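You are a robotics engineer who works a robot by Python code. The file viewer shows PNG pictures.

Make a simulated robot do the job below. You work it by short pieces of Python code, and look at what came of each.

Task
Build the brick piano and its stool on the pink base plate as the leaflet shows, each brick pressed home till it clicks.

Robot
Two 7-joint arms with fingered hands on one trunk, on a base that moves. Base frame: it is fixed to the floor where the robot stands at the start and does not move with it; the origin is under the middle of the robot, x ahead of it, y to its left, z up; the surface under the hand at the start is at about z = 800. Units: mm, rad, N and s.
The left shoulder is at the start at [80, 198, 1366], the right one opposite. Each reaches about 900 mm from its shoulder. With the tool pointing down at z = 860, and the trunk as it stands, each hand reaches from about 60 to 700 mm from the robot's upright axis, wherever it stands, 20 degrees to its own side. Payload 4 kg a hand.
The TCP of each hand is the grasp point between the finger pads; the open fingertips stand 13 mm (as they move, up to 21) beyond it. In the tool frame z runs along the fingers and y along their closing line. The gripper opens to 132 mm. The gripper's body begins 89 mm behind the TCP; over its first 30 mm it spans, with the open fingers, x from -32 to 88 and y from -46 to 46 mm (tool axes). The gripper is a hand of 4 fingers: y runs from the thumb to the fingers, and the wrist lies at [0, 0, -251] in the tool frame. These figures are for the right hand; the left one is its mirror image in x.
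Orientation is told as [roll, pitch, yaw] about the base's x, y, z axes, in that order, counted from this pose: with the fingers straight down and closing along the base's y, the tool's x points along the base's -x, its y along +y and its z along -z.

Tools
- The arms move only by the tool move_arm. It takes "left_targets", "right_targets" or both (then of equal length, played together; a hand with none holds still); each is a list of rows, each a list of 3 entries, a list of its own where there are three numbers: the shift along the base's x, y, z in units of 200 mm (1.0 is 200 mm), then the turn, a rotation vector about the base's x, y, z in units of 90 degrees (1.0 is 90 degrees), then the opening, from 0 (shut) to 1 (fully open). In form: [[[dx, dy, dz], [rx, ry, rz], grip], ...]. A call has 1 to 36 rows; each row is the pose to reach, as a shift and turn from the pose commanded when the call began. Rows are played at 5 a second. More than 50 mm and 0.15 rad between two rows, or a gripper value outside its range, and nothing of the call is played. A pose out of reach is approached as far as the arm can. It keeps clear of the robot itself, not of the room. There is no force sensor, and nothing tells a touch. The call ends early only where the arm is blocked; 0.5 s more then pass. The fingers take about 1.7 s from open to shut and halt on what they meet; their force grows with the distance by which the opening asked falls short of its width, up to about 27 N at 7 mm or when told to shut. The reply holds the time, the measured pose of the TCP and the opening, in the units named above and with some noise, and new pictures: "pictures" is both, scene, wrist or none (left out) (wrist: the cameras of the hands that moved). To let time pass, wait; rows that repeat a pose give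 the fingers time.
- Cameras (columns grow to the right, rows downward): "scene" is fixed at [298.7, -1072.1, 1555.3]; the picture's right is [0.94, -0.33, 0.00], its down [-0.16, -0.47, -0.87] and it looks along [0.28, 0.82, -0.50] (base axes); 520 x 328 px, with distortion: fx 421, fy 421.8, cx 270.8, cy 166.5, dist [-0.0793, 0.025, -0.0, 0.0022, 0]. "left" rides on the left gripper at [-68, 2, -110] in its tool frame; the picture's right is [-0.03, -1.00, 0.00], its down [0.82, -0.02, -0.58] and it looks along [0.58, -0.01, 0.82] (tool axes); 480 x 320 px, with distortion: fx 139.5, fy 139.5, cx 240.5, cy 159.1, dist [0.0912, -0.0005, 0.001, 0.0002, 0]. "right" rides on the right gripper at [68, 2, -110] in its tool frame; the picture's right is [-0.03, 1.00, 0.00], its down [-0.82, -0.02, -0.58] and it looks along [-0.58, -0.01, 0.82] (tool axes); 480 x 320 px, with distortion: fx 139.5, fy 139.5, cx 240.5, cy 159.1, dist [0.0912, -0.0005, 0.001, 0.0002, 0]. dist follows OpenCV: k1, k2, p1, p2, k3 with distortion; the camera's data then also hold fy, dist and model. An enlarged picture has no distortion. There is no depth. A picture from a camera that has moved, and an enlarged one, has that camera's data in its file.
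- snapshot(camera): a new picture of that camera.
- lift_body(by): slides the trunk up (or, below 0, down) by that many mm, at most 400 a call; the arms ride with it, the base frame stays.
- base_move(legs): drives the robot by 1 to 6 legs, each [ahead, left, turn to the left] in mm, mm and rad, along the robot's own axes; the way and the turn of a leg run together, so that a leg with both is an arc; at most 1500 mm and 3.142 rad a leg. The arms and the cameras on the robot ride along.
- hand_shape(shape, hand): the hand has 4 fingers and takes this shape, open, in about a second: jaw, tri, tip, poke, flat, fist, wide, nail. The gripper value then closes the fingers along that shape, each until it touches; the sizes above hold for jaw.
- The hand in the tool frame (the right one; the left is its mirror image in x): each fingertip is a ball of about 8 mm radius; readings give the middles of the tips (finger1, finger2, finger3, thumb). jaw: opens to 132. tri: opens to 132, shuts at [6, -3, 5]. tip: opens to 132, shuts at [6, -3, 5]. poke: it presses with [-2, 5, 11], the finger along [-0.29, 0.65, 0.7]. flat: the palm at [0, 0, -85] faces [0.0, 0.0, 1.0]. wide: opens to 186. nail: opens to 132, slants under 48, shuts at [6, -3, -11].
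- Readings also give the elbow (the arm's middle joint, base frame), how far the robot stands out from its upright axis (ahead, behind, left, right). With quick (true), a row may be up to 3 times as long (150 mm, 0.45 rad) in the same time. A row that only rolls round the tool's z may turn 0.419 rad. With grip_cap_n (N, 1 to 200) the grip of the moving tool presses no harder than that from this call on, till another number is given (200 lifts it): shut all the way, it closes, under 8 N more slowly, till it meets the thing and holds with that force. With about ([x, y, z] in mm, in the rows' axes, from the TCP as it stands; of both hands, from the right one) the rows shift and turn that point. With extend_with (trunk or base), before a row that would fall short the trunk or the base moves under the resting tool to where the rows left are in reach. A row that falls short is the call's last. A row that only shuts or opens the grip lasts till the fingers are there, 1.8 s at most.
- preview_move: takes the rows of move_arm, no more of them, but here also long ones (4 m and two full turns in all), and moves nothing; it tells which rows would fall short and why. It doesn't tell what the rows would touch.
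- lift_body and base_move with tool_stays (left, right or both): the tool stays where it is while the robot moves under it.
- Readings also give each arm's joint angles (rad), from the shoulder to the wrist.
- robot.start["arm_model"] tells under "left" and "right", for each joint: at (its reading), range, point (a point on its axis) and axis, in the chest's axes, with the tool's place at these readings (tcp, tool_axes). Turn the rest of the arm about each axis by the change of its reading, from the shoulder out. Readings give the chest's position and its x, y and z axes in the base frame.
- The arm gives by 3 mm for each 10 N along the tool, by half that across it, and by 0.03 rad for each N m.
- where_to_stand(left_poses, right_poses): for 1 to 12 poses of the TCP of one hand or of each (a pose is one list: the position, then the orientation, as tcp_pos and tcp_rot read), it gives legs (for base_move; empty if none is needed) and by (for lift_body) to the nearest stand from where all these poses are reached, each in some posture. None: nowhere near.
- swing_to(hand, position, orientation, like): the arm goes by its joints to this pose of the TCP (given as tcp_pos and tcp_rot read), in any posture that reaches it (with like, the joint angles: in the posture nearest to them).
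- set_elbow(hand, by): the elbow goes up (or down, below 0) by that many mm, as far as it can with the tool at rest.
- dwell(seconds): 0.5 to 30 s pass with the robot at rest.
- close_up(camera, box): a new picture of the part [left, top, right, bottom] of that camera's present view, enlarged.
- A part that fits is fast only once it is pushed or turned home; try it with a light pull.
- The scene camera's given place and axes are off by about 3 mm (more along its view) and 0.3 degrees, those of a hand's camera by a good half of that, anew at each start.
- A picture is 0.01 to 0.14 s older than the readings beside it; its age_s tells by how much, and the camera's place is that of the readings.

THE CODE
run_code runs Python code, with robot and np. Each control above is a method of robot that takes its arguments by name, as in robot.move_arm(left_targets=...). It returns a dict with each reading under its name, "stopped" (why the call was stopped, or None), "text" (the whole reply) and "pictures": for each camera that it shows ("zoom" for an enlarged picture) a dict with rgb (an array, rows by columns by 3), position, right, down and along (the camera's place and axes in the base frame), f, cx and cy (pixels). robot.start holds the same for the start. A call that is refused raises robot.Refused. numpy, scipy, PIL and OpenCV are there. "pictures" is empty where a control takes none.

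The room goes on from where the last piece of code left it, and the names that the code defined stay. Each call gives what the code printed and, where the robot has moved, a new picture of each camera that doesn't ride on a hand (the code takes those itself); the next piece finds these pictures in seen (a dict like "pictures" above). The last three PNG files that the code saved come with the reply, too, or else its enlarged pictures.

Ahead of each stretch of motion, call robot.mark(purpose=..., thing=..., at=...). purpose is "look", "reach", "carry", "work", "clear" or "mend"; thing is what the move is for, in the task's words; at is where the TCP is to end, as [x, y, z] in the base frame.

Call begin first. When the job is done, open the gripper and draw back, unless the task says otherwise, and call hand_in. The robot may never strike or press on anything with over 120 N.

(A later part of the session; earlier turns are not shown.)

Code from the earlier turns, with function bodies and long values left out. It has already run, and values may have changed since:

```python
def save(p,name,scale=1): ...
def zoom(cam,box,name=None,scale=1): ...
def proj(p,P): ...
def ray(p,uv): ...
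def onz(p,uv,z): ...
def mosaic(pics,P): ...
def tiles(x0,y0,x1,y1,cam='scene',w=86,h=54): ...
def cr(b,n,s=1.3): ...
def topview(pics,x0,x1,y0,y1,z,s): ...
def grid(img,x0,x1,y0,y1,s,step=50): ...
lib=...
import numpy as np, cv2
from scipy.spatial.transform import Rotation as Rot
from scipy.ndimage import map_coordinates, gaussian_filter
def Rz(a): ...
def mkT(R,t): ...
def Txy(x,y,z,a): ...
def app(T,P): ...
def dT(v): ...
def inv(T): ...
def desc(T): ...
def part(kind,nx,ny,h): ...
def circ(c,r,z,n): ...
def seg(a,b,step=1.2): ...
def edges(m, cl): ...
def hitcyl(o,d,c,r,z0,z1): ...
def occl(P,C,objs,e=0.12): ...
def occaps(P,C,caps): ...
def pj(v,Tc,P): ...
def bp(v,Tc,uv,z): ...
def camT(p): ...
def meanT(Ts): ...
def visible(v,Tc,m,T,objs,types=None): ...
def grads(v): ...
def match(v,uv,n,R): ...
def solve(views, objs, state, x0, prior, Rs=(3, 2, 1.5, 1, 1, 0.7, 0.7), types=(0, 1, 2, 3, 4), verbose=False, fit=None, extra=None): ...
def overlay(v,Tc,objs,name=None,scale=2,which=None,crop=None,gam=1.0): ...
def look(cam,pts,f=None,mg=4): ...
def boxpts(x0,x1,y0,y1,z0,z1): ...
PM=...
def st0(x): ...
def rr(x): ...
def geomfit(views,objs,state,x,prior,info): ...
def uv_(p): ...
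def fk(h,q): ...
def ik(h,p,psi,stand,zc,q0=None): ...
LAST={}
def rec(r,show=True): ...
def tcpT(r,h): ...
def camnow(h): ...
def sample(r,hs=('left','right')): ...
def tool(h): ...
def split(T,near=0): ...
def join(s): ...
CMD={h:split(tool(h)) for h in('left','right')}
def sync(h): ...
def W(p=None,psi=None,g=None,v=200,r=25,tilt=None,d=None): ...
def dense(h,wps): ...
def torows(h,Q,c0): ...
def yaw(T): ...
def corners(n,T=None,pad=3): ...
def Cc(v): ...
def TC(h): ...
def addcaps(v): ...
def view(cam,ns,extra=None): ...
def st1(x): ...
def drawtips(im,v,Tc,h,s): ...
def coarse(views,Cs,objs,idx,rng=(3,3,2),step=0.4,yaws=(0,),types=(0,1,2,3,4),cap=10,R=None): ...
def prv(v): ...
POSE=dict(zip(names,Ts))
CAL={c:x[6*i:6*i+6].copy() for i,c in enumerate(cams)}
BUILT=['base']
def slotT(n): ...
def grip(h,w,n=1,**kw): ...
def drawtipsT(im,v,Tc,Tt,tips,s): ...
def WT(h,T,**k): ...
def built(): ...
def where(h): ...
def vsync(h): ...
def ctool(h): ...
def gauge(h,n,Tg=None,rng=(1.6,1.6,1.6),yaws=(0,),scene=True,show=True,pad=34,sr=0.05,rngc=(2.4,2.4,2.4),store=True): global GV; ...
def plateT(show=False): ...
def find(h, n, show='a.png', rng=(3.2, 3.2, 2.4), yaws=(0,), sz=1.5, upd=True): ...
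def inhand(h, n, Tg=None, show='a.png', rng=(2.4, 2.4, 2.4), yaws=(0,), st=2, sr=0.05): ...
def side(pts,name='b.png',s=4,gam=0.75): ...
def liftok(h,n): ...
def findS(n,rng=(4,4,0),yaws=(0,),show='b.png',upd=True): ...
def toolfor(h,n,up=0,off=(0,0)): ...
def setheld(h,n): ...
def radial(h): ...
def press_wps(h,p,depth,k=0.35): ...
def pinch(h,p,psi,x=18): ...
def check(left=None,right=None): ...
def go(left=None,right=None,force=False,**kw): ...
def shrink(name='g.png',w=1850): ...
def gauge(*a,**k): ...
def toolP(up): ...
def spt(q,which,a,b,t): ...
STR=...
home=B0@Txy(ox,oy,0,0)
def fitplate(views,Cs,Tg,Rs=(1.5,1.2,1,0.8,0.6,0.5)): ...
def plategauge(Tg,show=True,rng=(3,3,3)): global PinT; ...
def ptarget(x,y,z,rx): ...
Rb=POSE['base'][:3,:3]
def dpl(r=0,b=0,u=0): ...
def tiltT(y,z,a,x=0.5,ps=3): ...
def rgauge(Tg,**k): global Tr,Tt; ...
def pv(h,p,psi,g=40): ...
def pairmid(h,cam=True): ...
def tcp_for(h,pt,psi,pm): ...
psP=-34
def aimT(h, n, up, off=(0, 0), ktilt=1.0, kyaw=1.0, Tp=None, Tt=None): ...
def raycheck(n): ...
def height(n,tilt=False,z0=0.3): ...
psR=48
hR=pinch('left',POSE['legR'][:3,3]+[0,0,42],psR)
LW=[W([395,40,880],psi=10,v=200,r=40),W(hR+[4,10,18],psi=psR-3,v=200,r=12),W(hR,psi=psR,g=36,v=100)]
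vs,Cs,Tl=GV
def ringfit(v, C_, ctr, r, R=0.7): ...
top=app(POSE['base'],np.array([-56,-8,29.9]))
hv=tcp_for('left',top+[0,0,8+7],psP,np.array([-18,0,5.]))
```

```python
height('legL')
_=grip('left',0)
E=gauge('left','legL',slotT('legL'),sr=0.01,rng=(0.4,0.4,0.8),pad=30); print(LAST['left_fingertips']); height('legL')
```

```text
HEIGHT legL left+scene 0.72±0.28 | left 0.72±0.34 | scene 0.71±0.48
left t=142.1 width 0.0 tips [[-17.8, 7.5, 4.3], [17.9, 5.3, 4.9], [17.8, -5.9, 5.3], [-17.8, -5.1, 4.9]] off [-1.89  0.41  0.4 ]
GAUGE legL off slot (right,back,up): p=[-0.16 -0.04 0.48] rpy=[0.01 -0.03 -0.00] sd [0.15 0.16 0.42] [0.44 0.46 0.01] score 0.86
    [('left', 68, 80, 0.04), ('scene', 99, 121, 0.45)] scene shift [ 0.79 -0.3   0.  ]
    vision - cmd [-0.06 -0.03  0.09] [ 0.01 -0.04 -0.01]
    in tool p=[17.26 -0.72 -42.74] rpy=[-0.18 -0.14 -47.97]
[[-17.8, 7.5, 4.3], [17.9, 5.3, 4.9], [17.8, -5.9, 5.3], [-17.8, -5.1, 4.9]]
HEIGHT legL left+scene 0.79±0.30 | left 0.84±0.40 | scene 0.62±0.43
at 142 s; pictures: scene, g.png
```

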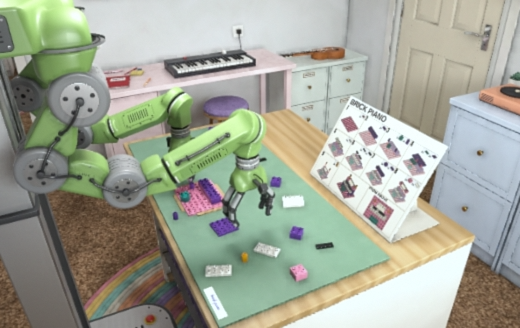

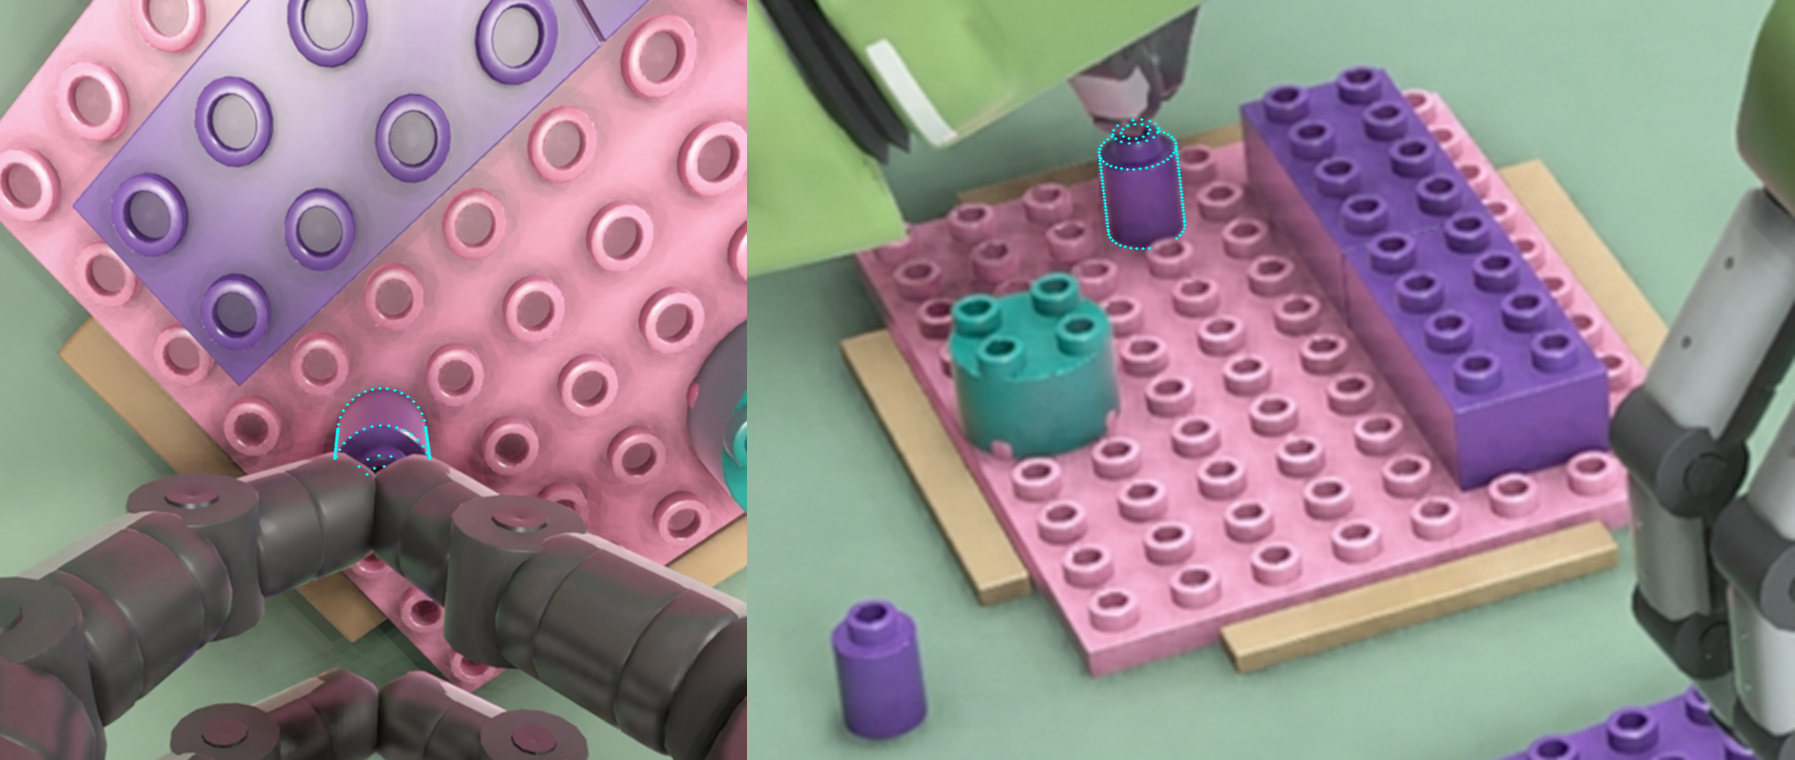

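```python
pc=tcp_for('left',top+[0,0,8],psP,np.array([-17.8,0.6,5.]))
go(left=[W(pc+[0,0,1],psi=psP,tilt=[0,0],v=40,r=1)]+press_wps('left',pc,14,k=0.18))
E=gauge('left','legL',slotT('legL'),sr=0.01,rng=(0.4,0.4,0.8),pad=30,store=False); print(LAST['left_fingertips']); height('legL')
```

```text
left t=143.6 rows 4 at [413.65 114.59 847.06] psi -34.33 tilt [-0.23 -1.  ] | err [-0.37 -1.06 10.17] mm [-0.23 -1.   -0.33] deg | w 0.0 elbow [115.8, 180.1, 1034.0]
GAUGE legL off slot (right,back,up): p=[-0.04 0.02 0.47] rpy=[-0.10 0.04 -0.00] sd [0.17 0.16 0.51] [0.46 0.49 0.01] score 0.88
    [('left', 59, 65, 0.06), ('scene', 75, 81, 0.46)] scene shift [ 1.01 -0.13 -0.  ]
    vision - cmd [ 0.72 -0.26 10.53] [-0.21 -0.96 -0.57]
    in tool p=[18.84 1.39 -32.87] rpy=[-1.01 0.39 -47.27]
[[-17.3, 5.1, 4.4], [18.0, 2.9, 4.2], [18.3, -4.2, 4.0], [-18.5, -2.2, 3.8]]
HEIGHT legL left+scene 0.44±0.37 | left 0.29±0.47 | scene 0.61±0.53
at 144 s; pictures: scene, g.png
```

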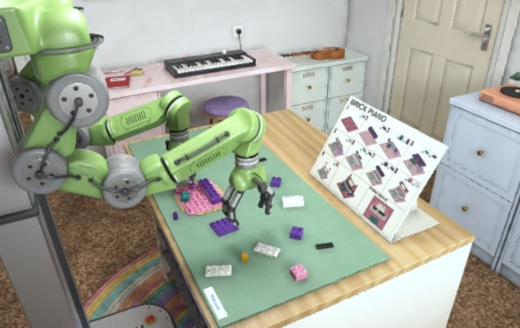

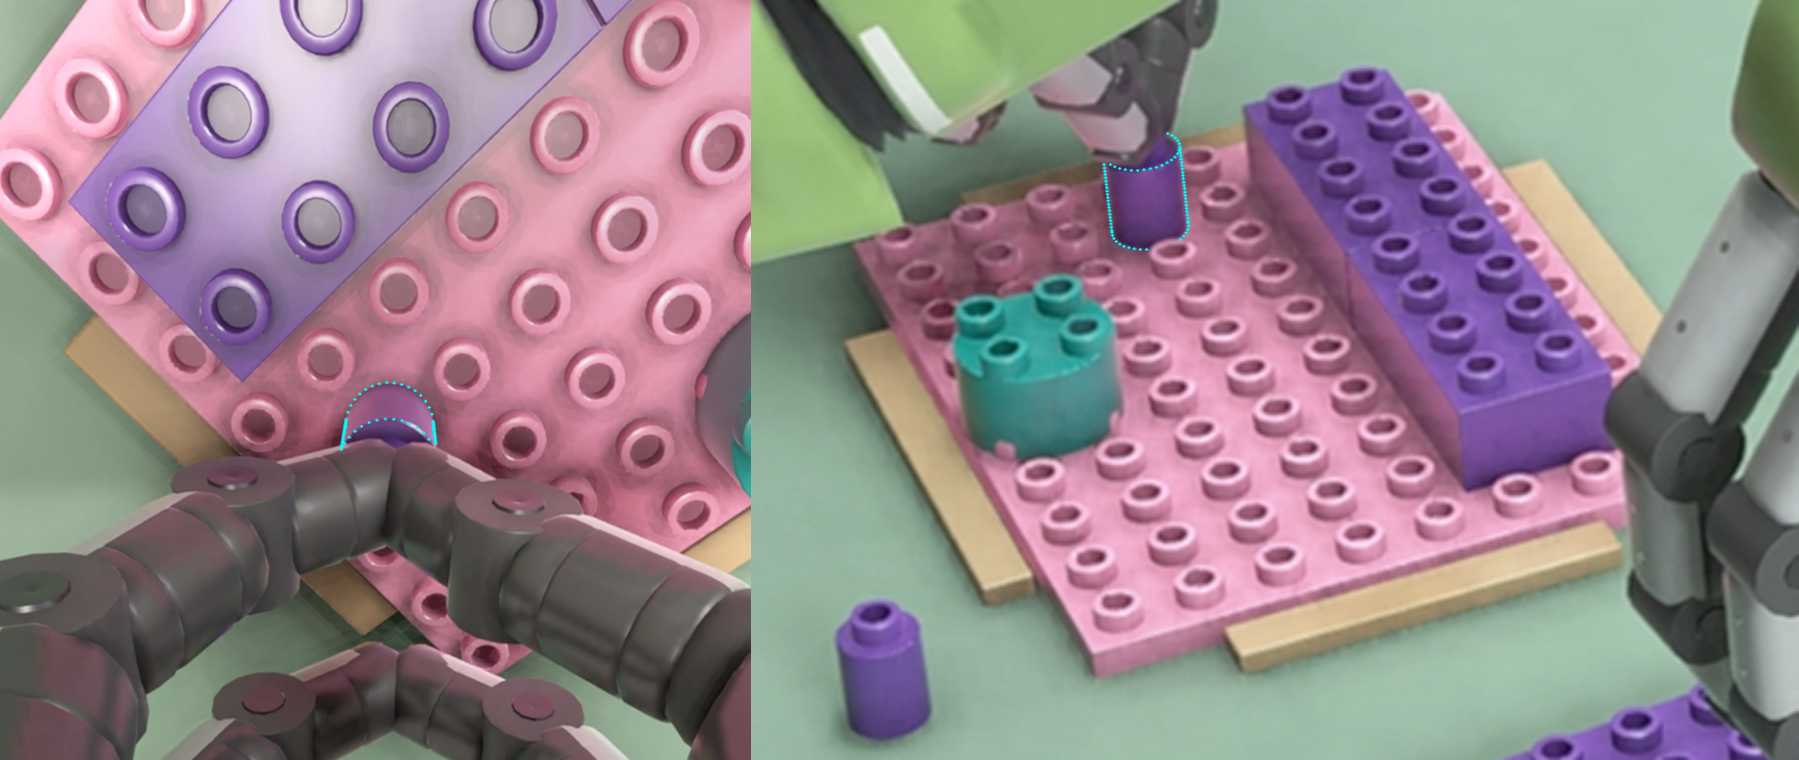

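```python
topR=app(POSE['base'],np.array([0,-48,29.9]))
hv2=tcp_for('left',topR+[0,0,8+8],-37,np.array([-18,0,5.]))
robot.mark(purpose='reach',thing='teal round brick',at=list(hv2))
go(left=[W(pc+[0,0,1],v=60,r=1),W(pc+[0,0,11],v=80,r=5),W(hv2+[0,0,2],psi=-36,g=4,v=120,r=2),W(hv2,v=50)],grip_cap_n=200)
E=gauge('left','rnd',slotT('rnd'),sr=0.01,rng=(0.4,0.4,0.8),pad=50); print(LAST['left_fingertips']); height('rnd',tilt=True); height('legL')
def rings(items,vi=None):
    vs,Cs,_=GV
    for v,C_ in zip(vs,Cs):
        if vi and v['cam']!=vi: continue
        o=[]
        for nm_,xyz in items:
            ctr=app(POSE['base'],np.array(xyz,float)); ry=(C_[:3,3]-ctr); ry/=ry[2]
            u=pj(v,C_,ctr[None])[0]
            if not(20<u[0]<v['rgb'].shape[1]-20 and 20<u[1]<v['rgb'].shape[0]-20): continue
            x=ringfit(v,C_,ctr,2.85); o.append('%s %.2f'%(nm_,-(x[:2]@ry[:2])/(ry[:2]@ry[:2])))
        print('rings',v['cam'],', '.join(o))
RI=[('leg',(-56,-8,29.9))]+[('A',(x_,y_,29.9)) for x_ in(-56,-40,-24) for y_ in(24,40)]+[('rnd',(x_,y_,29.9)) for x_ in(-8,8) for y_ in(-40,-56)]
rings(RI)
```

```text
left t=145.3 rows 6 at [383.51  56.58 858.65] psi -35.68 tilt [0.36 0.1 ] | err [-2.06  1.17 -0.24] mm [0.36 0.1  0.32] deg | w 3.1 elbow [112.4, 185.2, 1038.1]
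GAUGE rnd off slot (right,back,up): p=[-0.13 -0.51 0.69] rpy=[-0.07 0.15 0.06] sd [0.17 0.16 0.43] [0.42 0.44 0.81] score 0.64
    [('left', 120, 162, 0.1), ('scene', 93, 221, 0.33)] scene shift [ 1.19 -2.45 -0.01]
    vision - cmd [ 0.75 -0.83  1.22] [-0.52  0.44  0.83]
    in tool p=[16.49 -0.05 -45.01] rpy=[0.60 -0.45 43.39]
[[-18.1, 10.5, 4.5], [17.7, 8.8, 4.0], [18.1, -10.7, 4.9], [-18.0, -10.1, 5.3]]
HEIGHT rnd left+scene 0.39±0.52 tilt [ 0.85 -0.21] | left -0.72±0.81 tilt [ 0.68 -0.62] | scene 1.18±0.75 tilt [-0.15  0.74]
HEIGHT legL left+scene 0.50±0.28 | left 0.54±0.30 | scene 0.26±0.69
rings left leg 0.42, A -0.04, A 1.44, A 0.86, A 0.65, rnd -0.29, rnd 0.32, rnd -0.41, rnd -0.32
rings scene leg -0.03, A -0.00, A -0.00, A -0.00, A -0.00, A -0.00, A -0.00, rnd -0.00, rnd -0.00, rnd -0.00, rnd 0.07
at 145 s; pictures: scene, g.png
```

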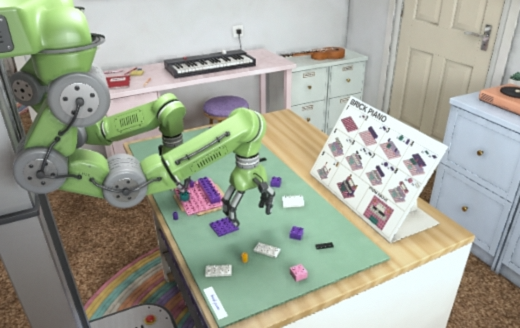

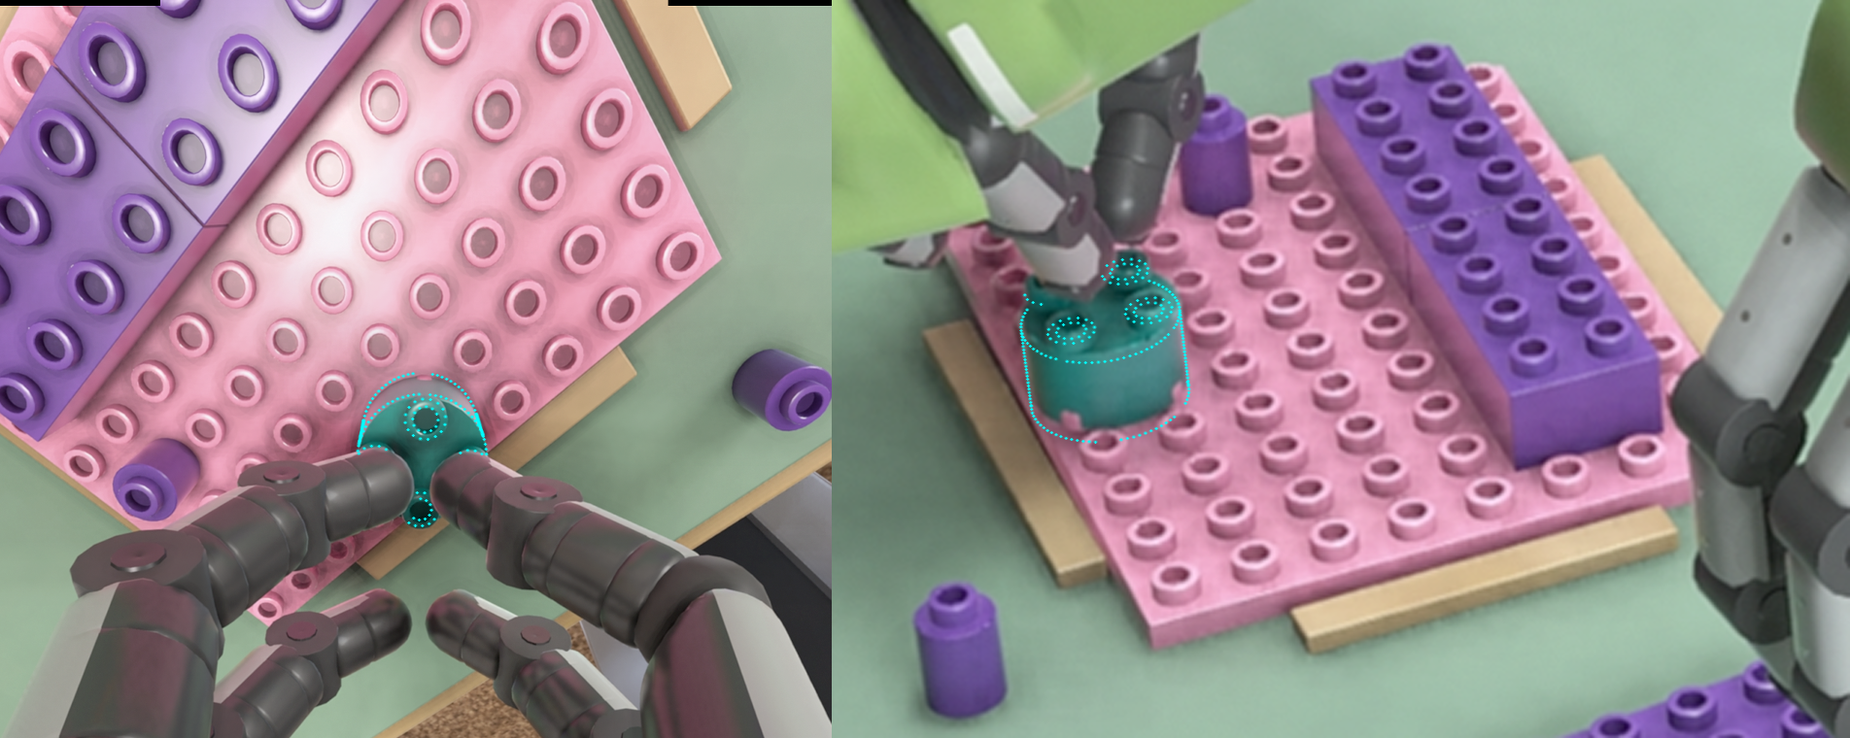

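```python
def replate(show=False):
    global Rb
    v=addcaps(look('scene',corners('base',pad=22))); C_=Cc(v); ob=built(); B=POSE['base'].copy(); best=None
    for a in (-1.2,-0.6,0,0.6,1.2):
        Bn=B@Txy(0,0,0,np.radians(a)); o2=[(o[0],Bn@inv(B)@o[1]) for o in ob]
        s_,d_,_=coarse([v],[C_],o2,list(range(len(ob))),rng=(3.2,3.2,0),step=0.4)
        if best is None or s_>best[0]: best=(s_,d_,a)
    s_,d_,a=best
    g=lambda x:Txy(x[0],x[1],0,0)@B@Txy(0,0,0,x[2])
    f=lambda x:([C_],[g(x)@inv(B)@o[1] for o in ob]+[o[1] for o in STR])
    x,sd,info=solve([v],[o[0] for o in ob+STR],f,np.r_[d_[:2],np.radians(a)],[9,9,.1],Rs=(1,0.8,0.6,0.5))
    POSE['base']=g(x); Rb=POSE['base'][:3,:3]
    print('plate moved',np.round(x[:2],2),'deg %.2f'%np.degrees(x[2]),'score %.2f'%s_,'vs home',desc(inv(home)@POSE['base']))
    if show: overlay(v,C_,built()+STR,'a.png',3)
replate(True)
E=gauge('left','rnd',slotT('rnd'),sr=0.01,rng=(0.4,0.4,0.8),pad=50); height('rnd',tilt=True); height('legL'); height('A'); rings(RI)
```

```text
plate moved [-0.32  3.4 ] deg -1.49 score 0.80 vs home p=[-4.11 1.27 0.00] rpy=[0.00 0.00 -1.49]
GAUGE rnd off slot (right,back,up): p=[0.08 -0.36 0.77] rpy=[0.08 0.33 -0.49] sd [0.13 0.13 0.28] [0.38 0.37 0.66] score 0.75
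    [('left', 158, 161, 0.13), ('scene', 181, 216, 0.33)] scene shift [ 0.14 -1.57 -0.  ]
    vision - cmd [-0.23  4.74 -1.72] [-0.13 -0.46 -1.18]
    in tool p=[16.25 -0.13 -43.34] rpy=[0.97 -0.13 42.53]
HEIGHT rnd left+scene 1.05±0.28 tilt [ 1.18 -0.97] | left 0.98±0.59 tilt [ 1.16 -1.01] | scene 0.32±0.53 tilt [-0.72 -0.55]
HEIGHT legL left+scene 2.00±0.17 | left 1.98±0.18 | scene 0.37±0.72
HEIGHT A left+scene 0.26±0.09 | left 0.25±0.10 | scene 0.38±0.24
rings left leg -0.55, A 0.92, A 0.61, A 0.12, A 0.23, rnd -0.00, rnd 0.52, rnd 0.48, rnd -0.00
rings scene leg -0.00, A -0.00, A -0.00, A -0.00, A -0.00, A 0.01, A -0.00, rnd 0.05, rnd -0.00, rnd 0.21, rnd 0.01
at 145 s; pictures: a.png, g.png
```

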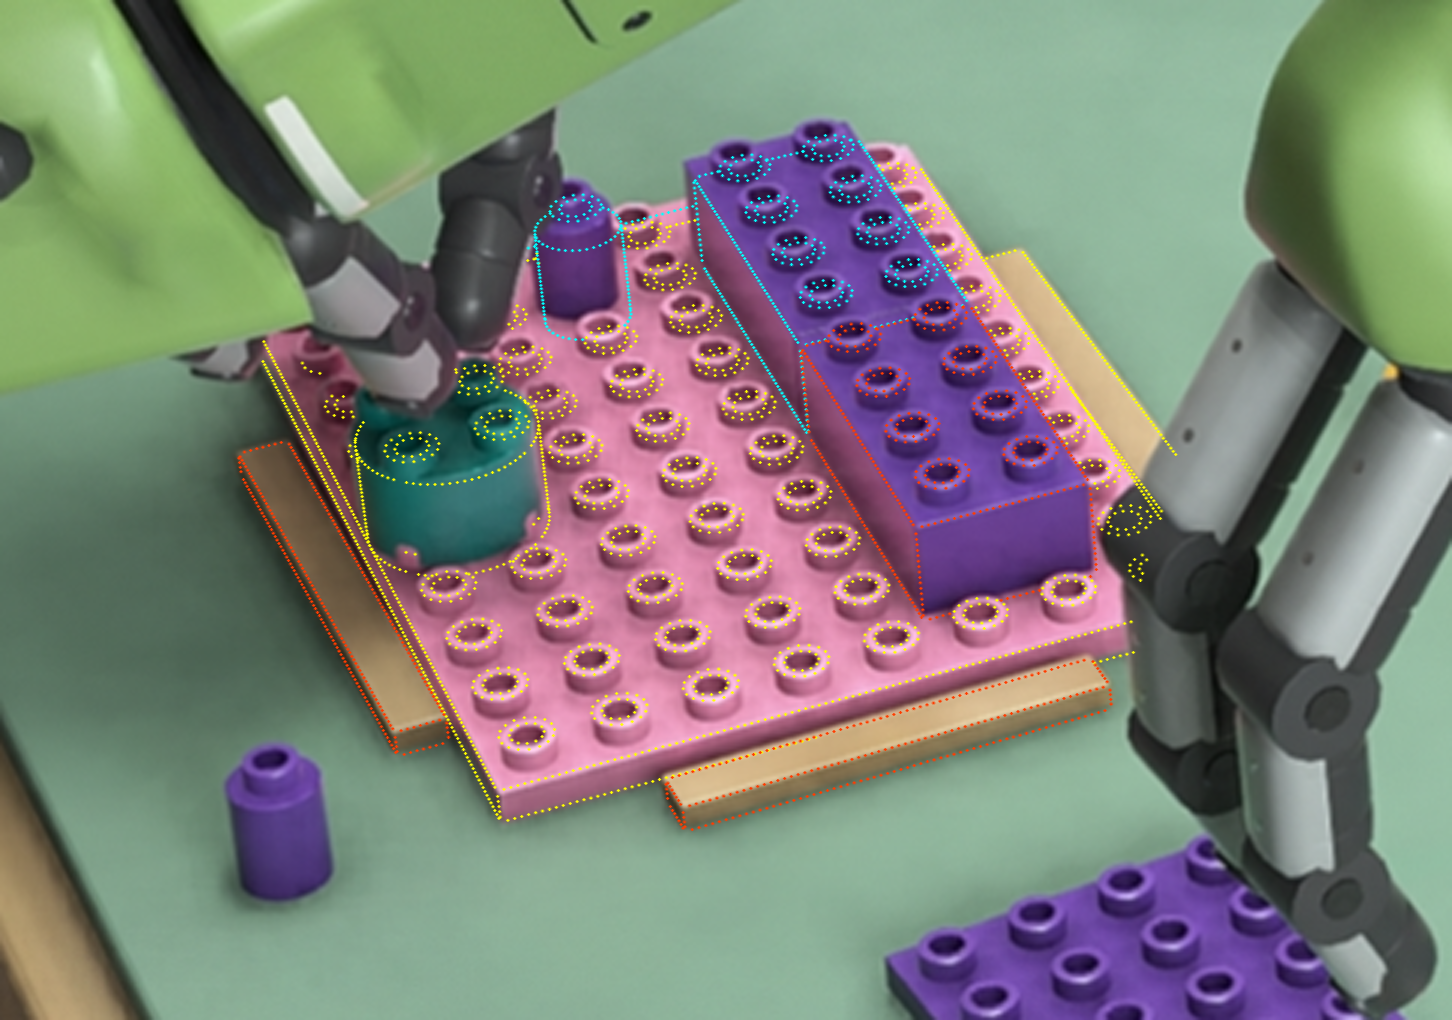

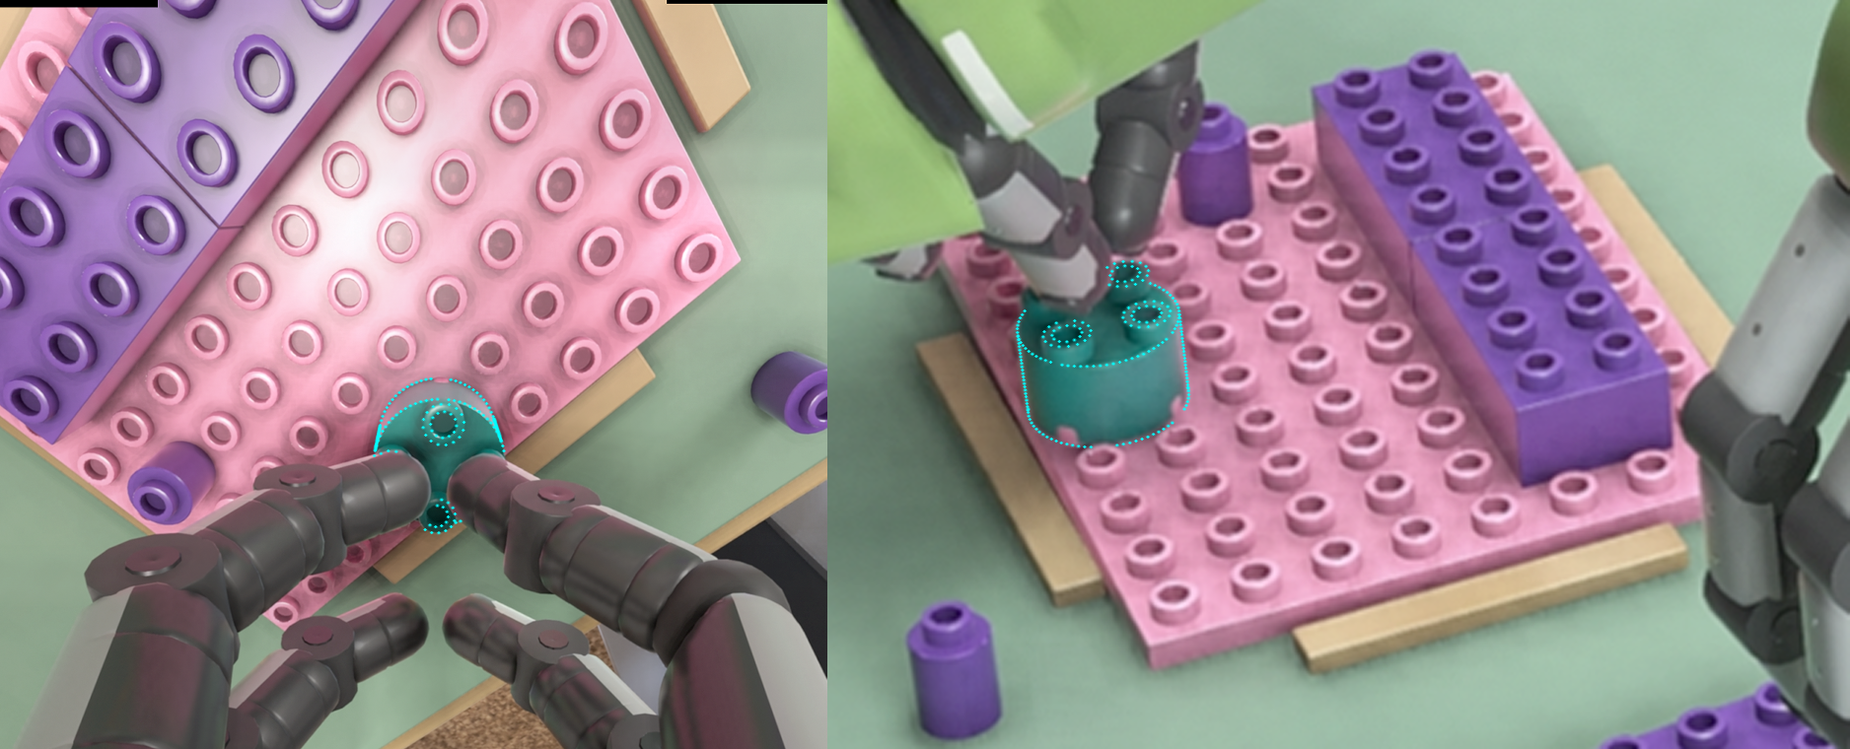

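```python
POSE['base']=home@Txy(-0.7,1.1,0,0); Rb=POSE['base'][:3,:3]
def plate6(h,Tg,rng=(3,3,3),show=True):
    vS=addcaps(look('scene',boxpts(350,540,-60,150,800,880))); vH=addcaps(look(h,boxpts(365,535,-50,150,808,845)))
    ob=[(o[0],Tg@inv(POSE['base'])@o[1]) for o in built()]; CH=Cc(vH); CS=Cc(vS); nb=len(ob)
    s,d,a=coarse([vS,vH],[CS,CH],ob+STR,list(range(nb)),rng=rng,step=0.6); Tg=Txy(*d,0)@Tg; ob=[(o[0],Txy(*d,0)@o[1]) for o in ob]
    s2,d2,a=coarse([vH],[CH],ob+STR,list(range(nb+4)),rng=(1.8,1.8,1.8),step=0.45); print('scores',round(s,2),round(s2,2),d,d2)
    C_,Ts_=fitplate([vH,vS],[Txy(*(-d2),0)@CH,CS],Tg)
    al=[(o[0],T) for o,T in zip(built()+STR,Ts_)]
    if show: overlay(vS,C_[1],al,'a.png',2.2); overlay(vH,C_[0],al,'b.png',0.8)
    Tt=C_[0]@inv(dT(CAL[h]))@inv(TC(h)); print('tool - cmd',np.round(split(Tt,CMD[h][5])-CMD[h],3))
    return Ts_[0],Tt
Tg=home@mkT(Rot.from_euler('xyz',[0,1.8,0],degrees=True).as_matrix(),[-2,1,2.5])
Tp,Tt=plate6('left',Tg)
for c_ in [(-80,-64),(-80,64),(80,-64),(80,64)]: print(c_,np.round(app(inv(home)@Tp,np.array([*c_,0.])),2))
for o in STR: print(o[0],desc(inv(home)@o[1]))
```

```text
scores 0.66 0.6 [-3.  0.  0.] [ 0.45  0.45 -1.35]
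plate vs home p=[-3.51 -1.78 2.68] rpy=[-0.17 1.93 -0.66] sd [0.07 0.08 0.08]
tool - cmd [-2.628 -2.657  2.169  0.016  0.001  0.011]
(-80, -64) [-84.19 -64.86   5.57]
(-80, 64) [-82.74  63.13   5.18]
(80, -64) [ 75.71 -66.69   0.18]
(80, 64) [77.16 61.3  -0.2 ]
{'kind': 'tile', 'nx': np.float64(6.005969041776197), 'ny': np.float64(0.5871852846299871), 'h': np.float64(4.893519806527662), 'studs': array([], shape=(0, 2), dtype=float64)} p=[0.00 -69.94 0.00] rpy=[0.00 0.00 0.00]
{'kind': 'tile', 'nx': np.float64(6.005969041776197), 'ny': np.float64(0.5871852846299871), 'h': np.float64(4.893519806527662), 'studs': array([], shape=(0, 2), dtype=float64)} p=[0.00 69.94 0.00] rpy=[0.00 0.00 0.00]
{'kind': 'tile', 'nx': np.float64(0.5871852846299871), 'ny': np.float64(4.777325837822784), 'h': np.float64(4.893519806527662), 'studs': array([], shape=(0, 2), dtype=float64)} p=[-86.26 0.00 0.00] rpy=[0.00 0.00 0.00]
{'kind': 'tile', 'nx': np.float64(0.5871852846299871), 'ny': np.float64(4.777325837822784), 'h': np.float64(4.893519806527662), 'studs': array([], shape=(0, 2), dtype=float64)} p=[86.26 0.00 0.00] rpy=[0.00 0.00 0.00]
at 145 s; pictures: a.png, b.png
```

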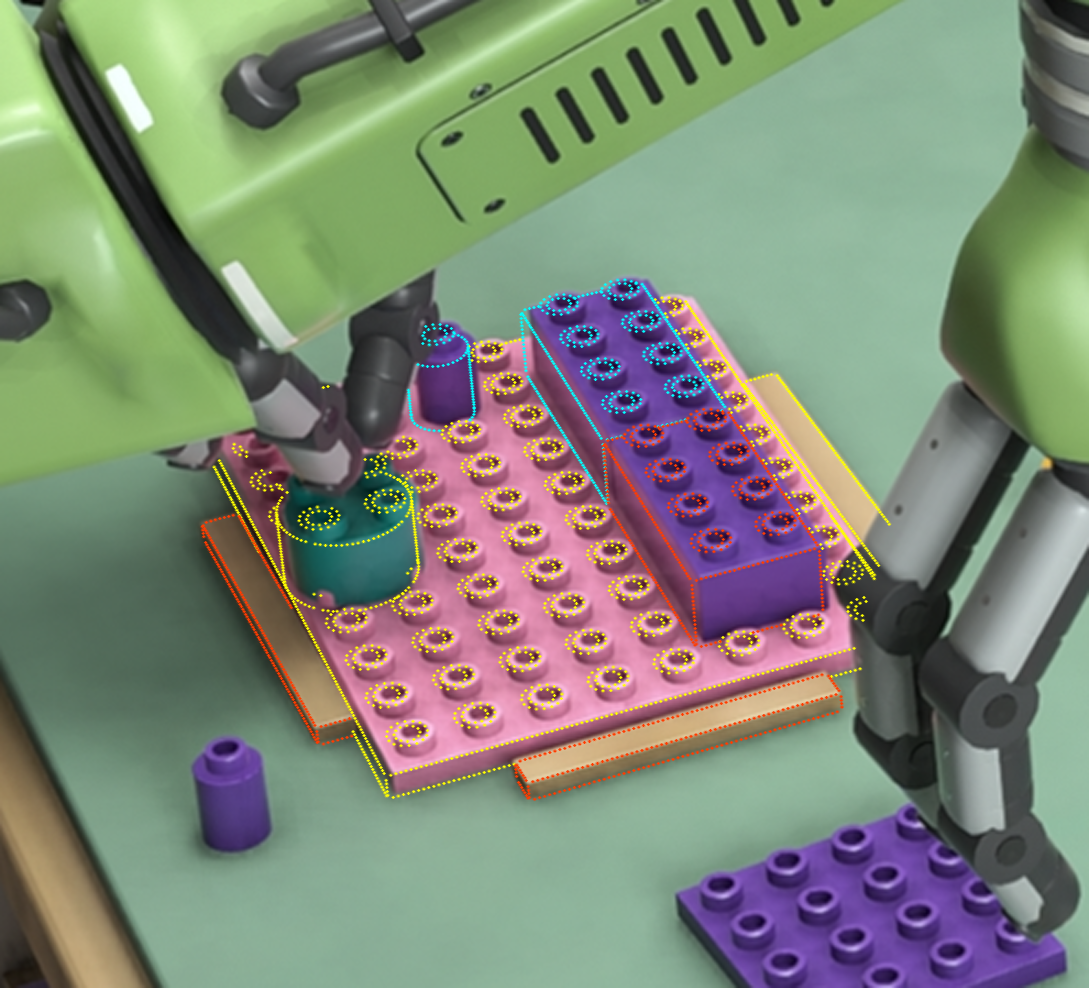

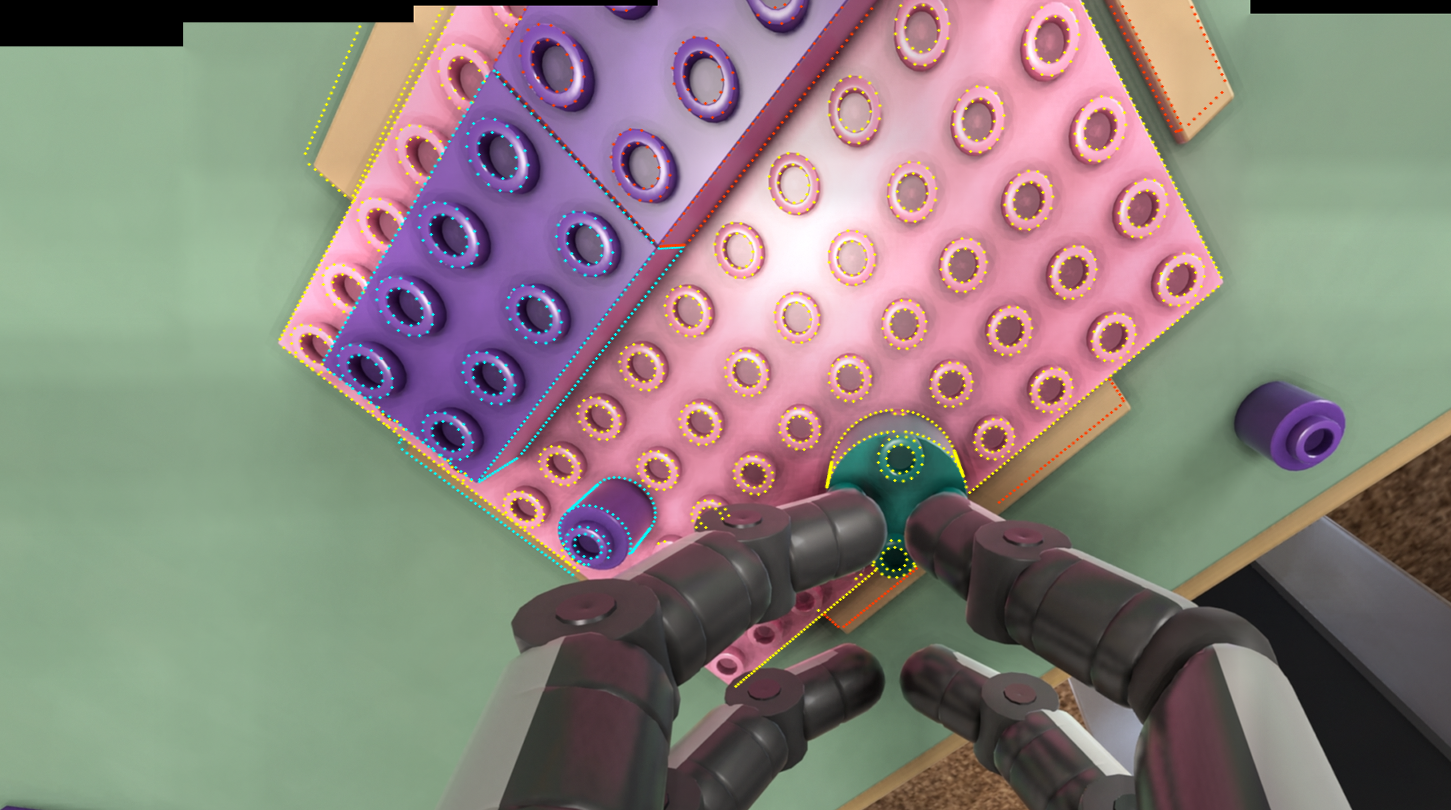

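```python
def plate6(h,Tg,rng=(3,3,0),show=True):
    vS=addcaps(look('scene',boxpts(350,540,-60,150,800,880))); vH=addcaps(look(h,boxpts(365,535,-50,150,808,845)))
    ob=[(o[0],Tg@inv(POSE['base'])@o[1]) for o in built()]; CH=Cc(vH); CS=Cc(vS); nb=len(ob)
    s,d,a=coarse([vS],[CS],ob+STR,list(range(nb)),rng=rng,step=0.4); Tg=Txy(*d,0)@Tg; ob=[(o[0],Txy(*d,0)@o[1]) for o in ob]
    s2,d2,a=coarse([vH],[CH],ob+STR,list(range(nb+4)),rng=(2.7,2.7,2.25),step=0.45); print('scores',round(s,2),round(s2,2),d,d2)
    C_,Ts_=fitplate([vH,vS],[Txy(*(-d2),0)@CH,CS],Tg)
    al=[(o[0],T) for o,T in zip(built()+STR,Ts_)]
    if show: overlay(vS,C_[1],al,'a.png',2.2); overlay(vH,C_[0],al,'b.png',0.8)
    Tt=C_[0]@inv(dT(CAL[h]))@inv(TC(h)); print('tool - cmd',np.round(split(Tt,CMD[h][5])-CMD[h],3))
    return Ts_[0],Tt
sync('left')
Tg=home@mkT(Rot.from_euler('xyz',[0,1.8,-0.6],degrees=True).as_matrix(),[-3,0.5,2.5])
Tp,Tt=plate6('left',Tg)
for c_ in [(-80,-64),(-80,64),(80,-64),(80,64)]: print(c_,np.round(app(inv(home)@Tp,np.array([*c_,0.])),2))
```

```text
scores 0.89 0.82 [-0.4  0.8  0. ] [-1.8  -0.45 -1.8 ]
plate vs home p=[-3.72 0.09 2.63] rpy=[-0.26 1.89 -0.71] sd [0.07 0.05 0.08]
tool - cmd [ 1.858  0.633  1.966 -0.002  0.001 -0.001]
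(-80, -64) [-84.45 -62.92   5.57]
(-80, 64) [-82.89  65.07   4.99]
(80, -64) [ 75.45 -64.9    0.28]
(80, 64) [77.01 63.09 -0.3 ]
at 145 s; pictures: a.png, b.png
```

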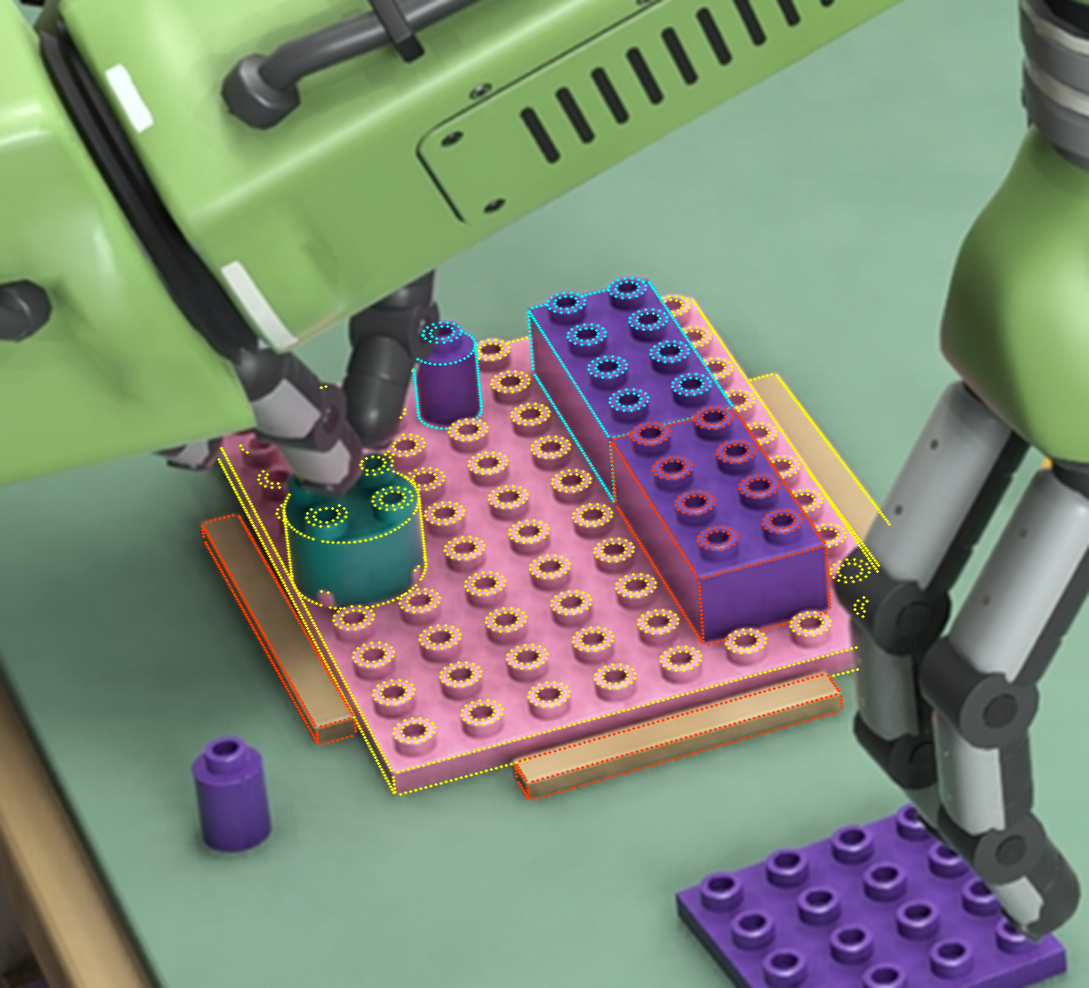

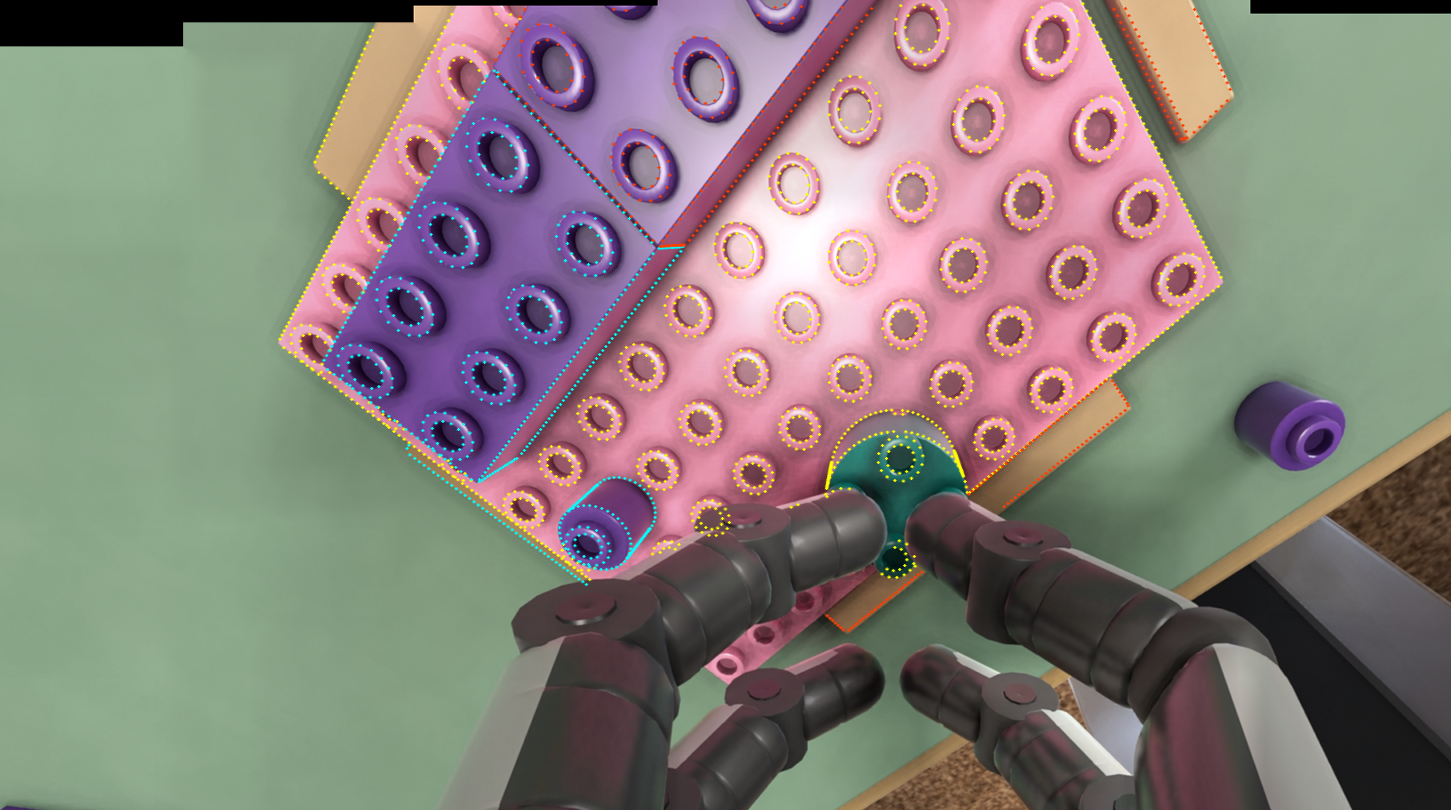

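```python
CMD['left']=split(Tt,CMD['left'][5])
cr_=app(Tp,np.array([0,-48,22.])); Rh=home[:3,:3]; ex=Rh[:,0]
fp=np.array([-18,30,5.])
a0=tcp_for('left',cr_-ex*27,-36,fp); a1=tcp_for('left',cr_-ex*18.2,-36,fp); print(a0,a1,CMD['left'])
robot.mark(purpose='mend',thing='pink base plate',at=list(a1))
go(left=[W(a0+[0,0,22],psi=-36,tilt=[0,0],g=44,v=60,r=5),W(a0,v=60,r=2),W(a1,v=15)])
Tp,Tt=plate6('left',home@Txy(0,0,0,np.radians(0.8)))
```

```text
[362.59970111  60.32868888 837.82321005] [363.84999795  51.61796229 837.82321005] [385.37323667  57.21366631 860.6132224    0.00428495   0.00251701  -0.62409162]
left t=147.7 rows 7 at [362.64  50.92 835.42] psi -36.15 tilt [-0.12  0.1 ] | err [-1.21 -0.69 -2.41] mm [-0.12  0.1  -0.15] deg | w 43.6 elbow [94.1, 194.6, 1025.1]
scores 0.91 0.85 [ 0.4 -0.4  0. ] [0.45 0.   0.  ]
plate vs home p=[0.56 0.27 0.13] rpy=[0.14 0.01 0.59] sd [0.1  0.05 0.08]
tool - cmd [-1.799 -0.65  -2.073 -0.003  0.    -0.006]
at 148 s; pictures: scene, a.png, b.png
```

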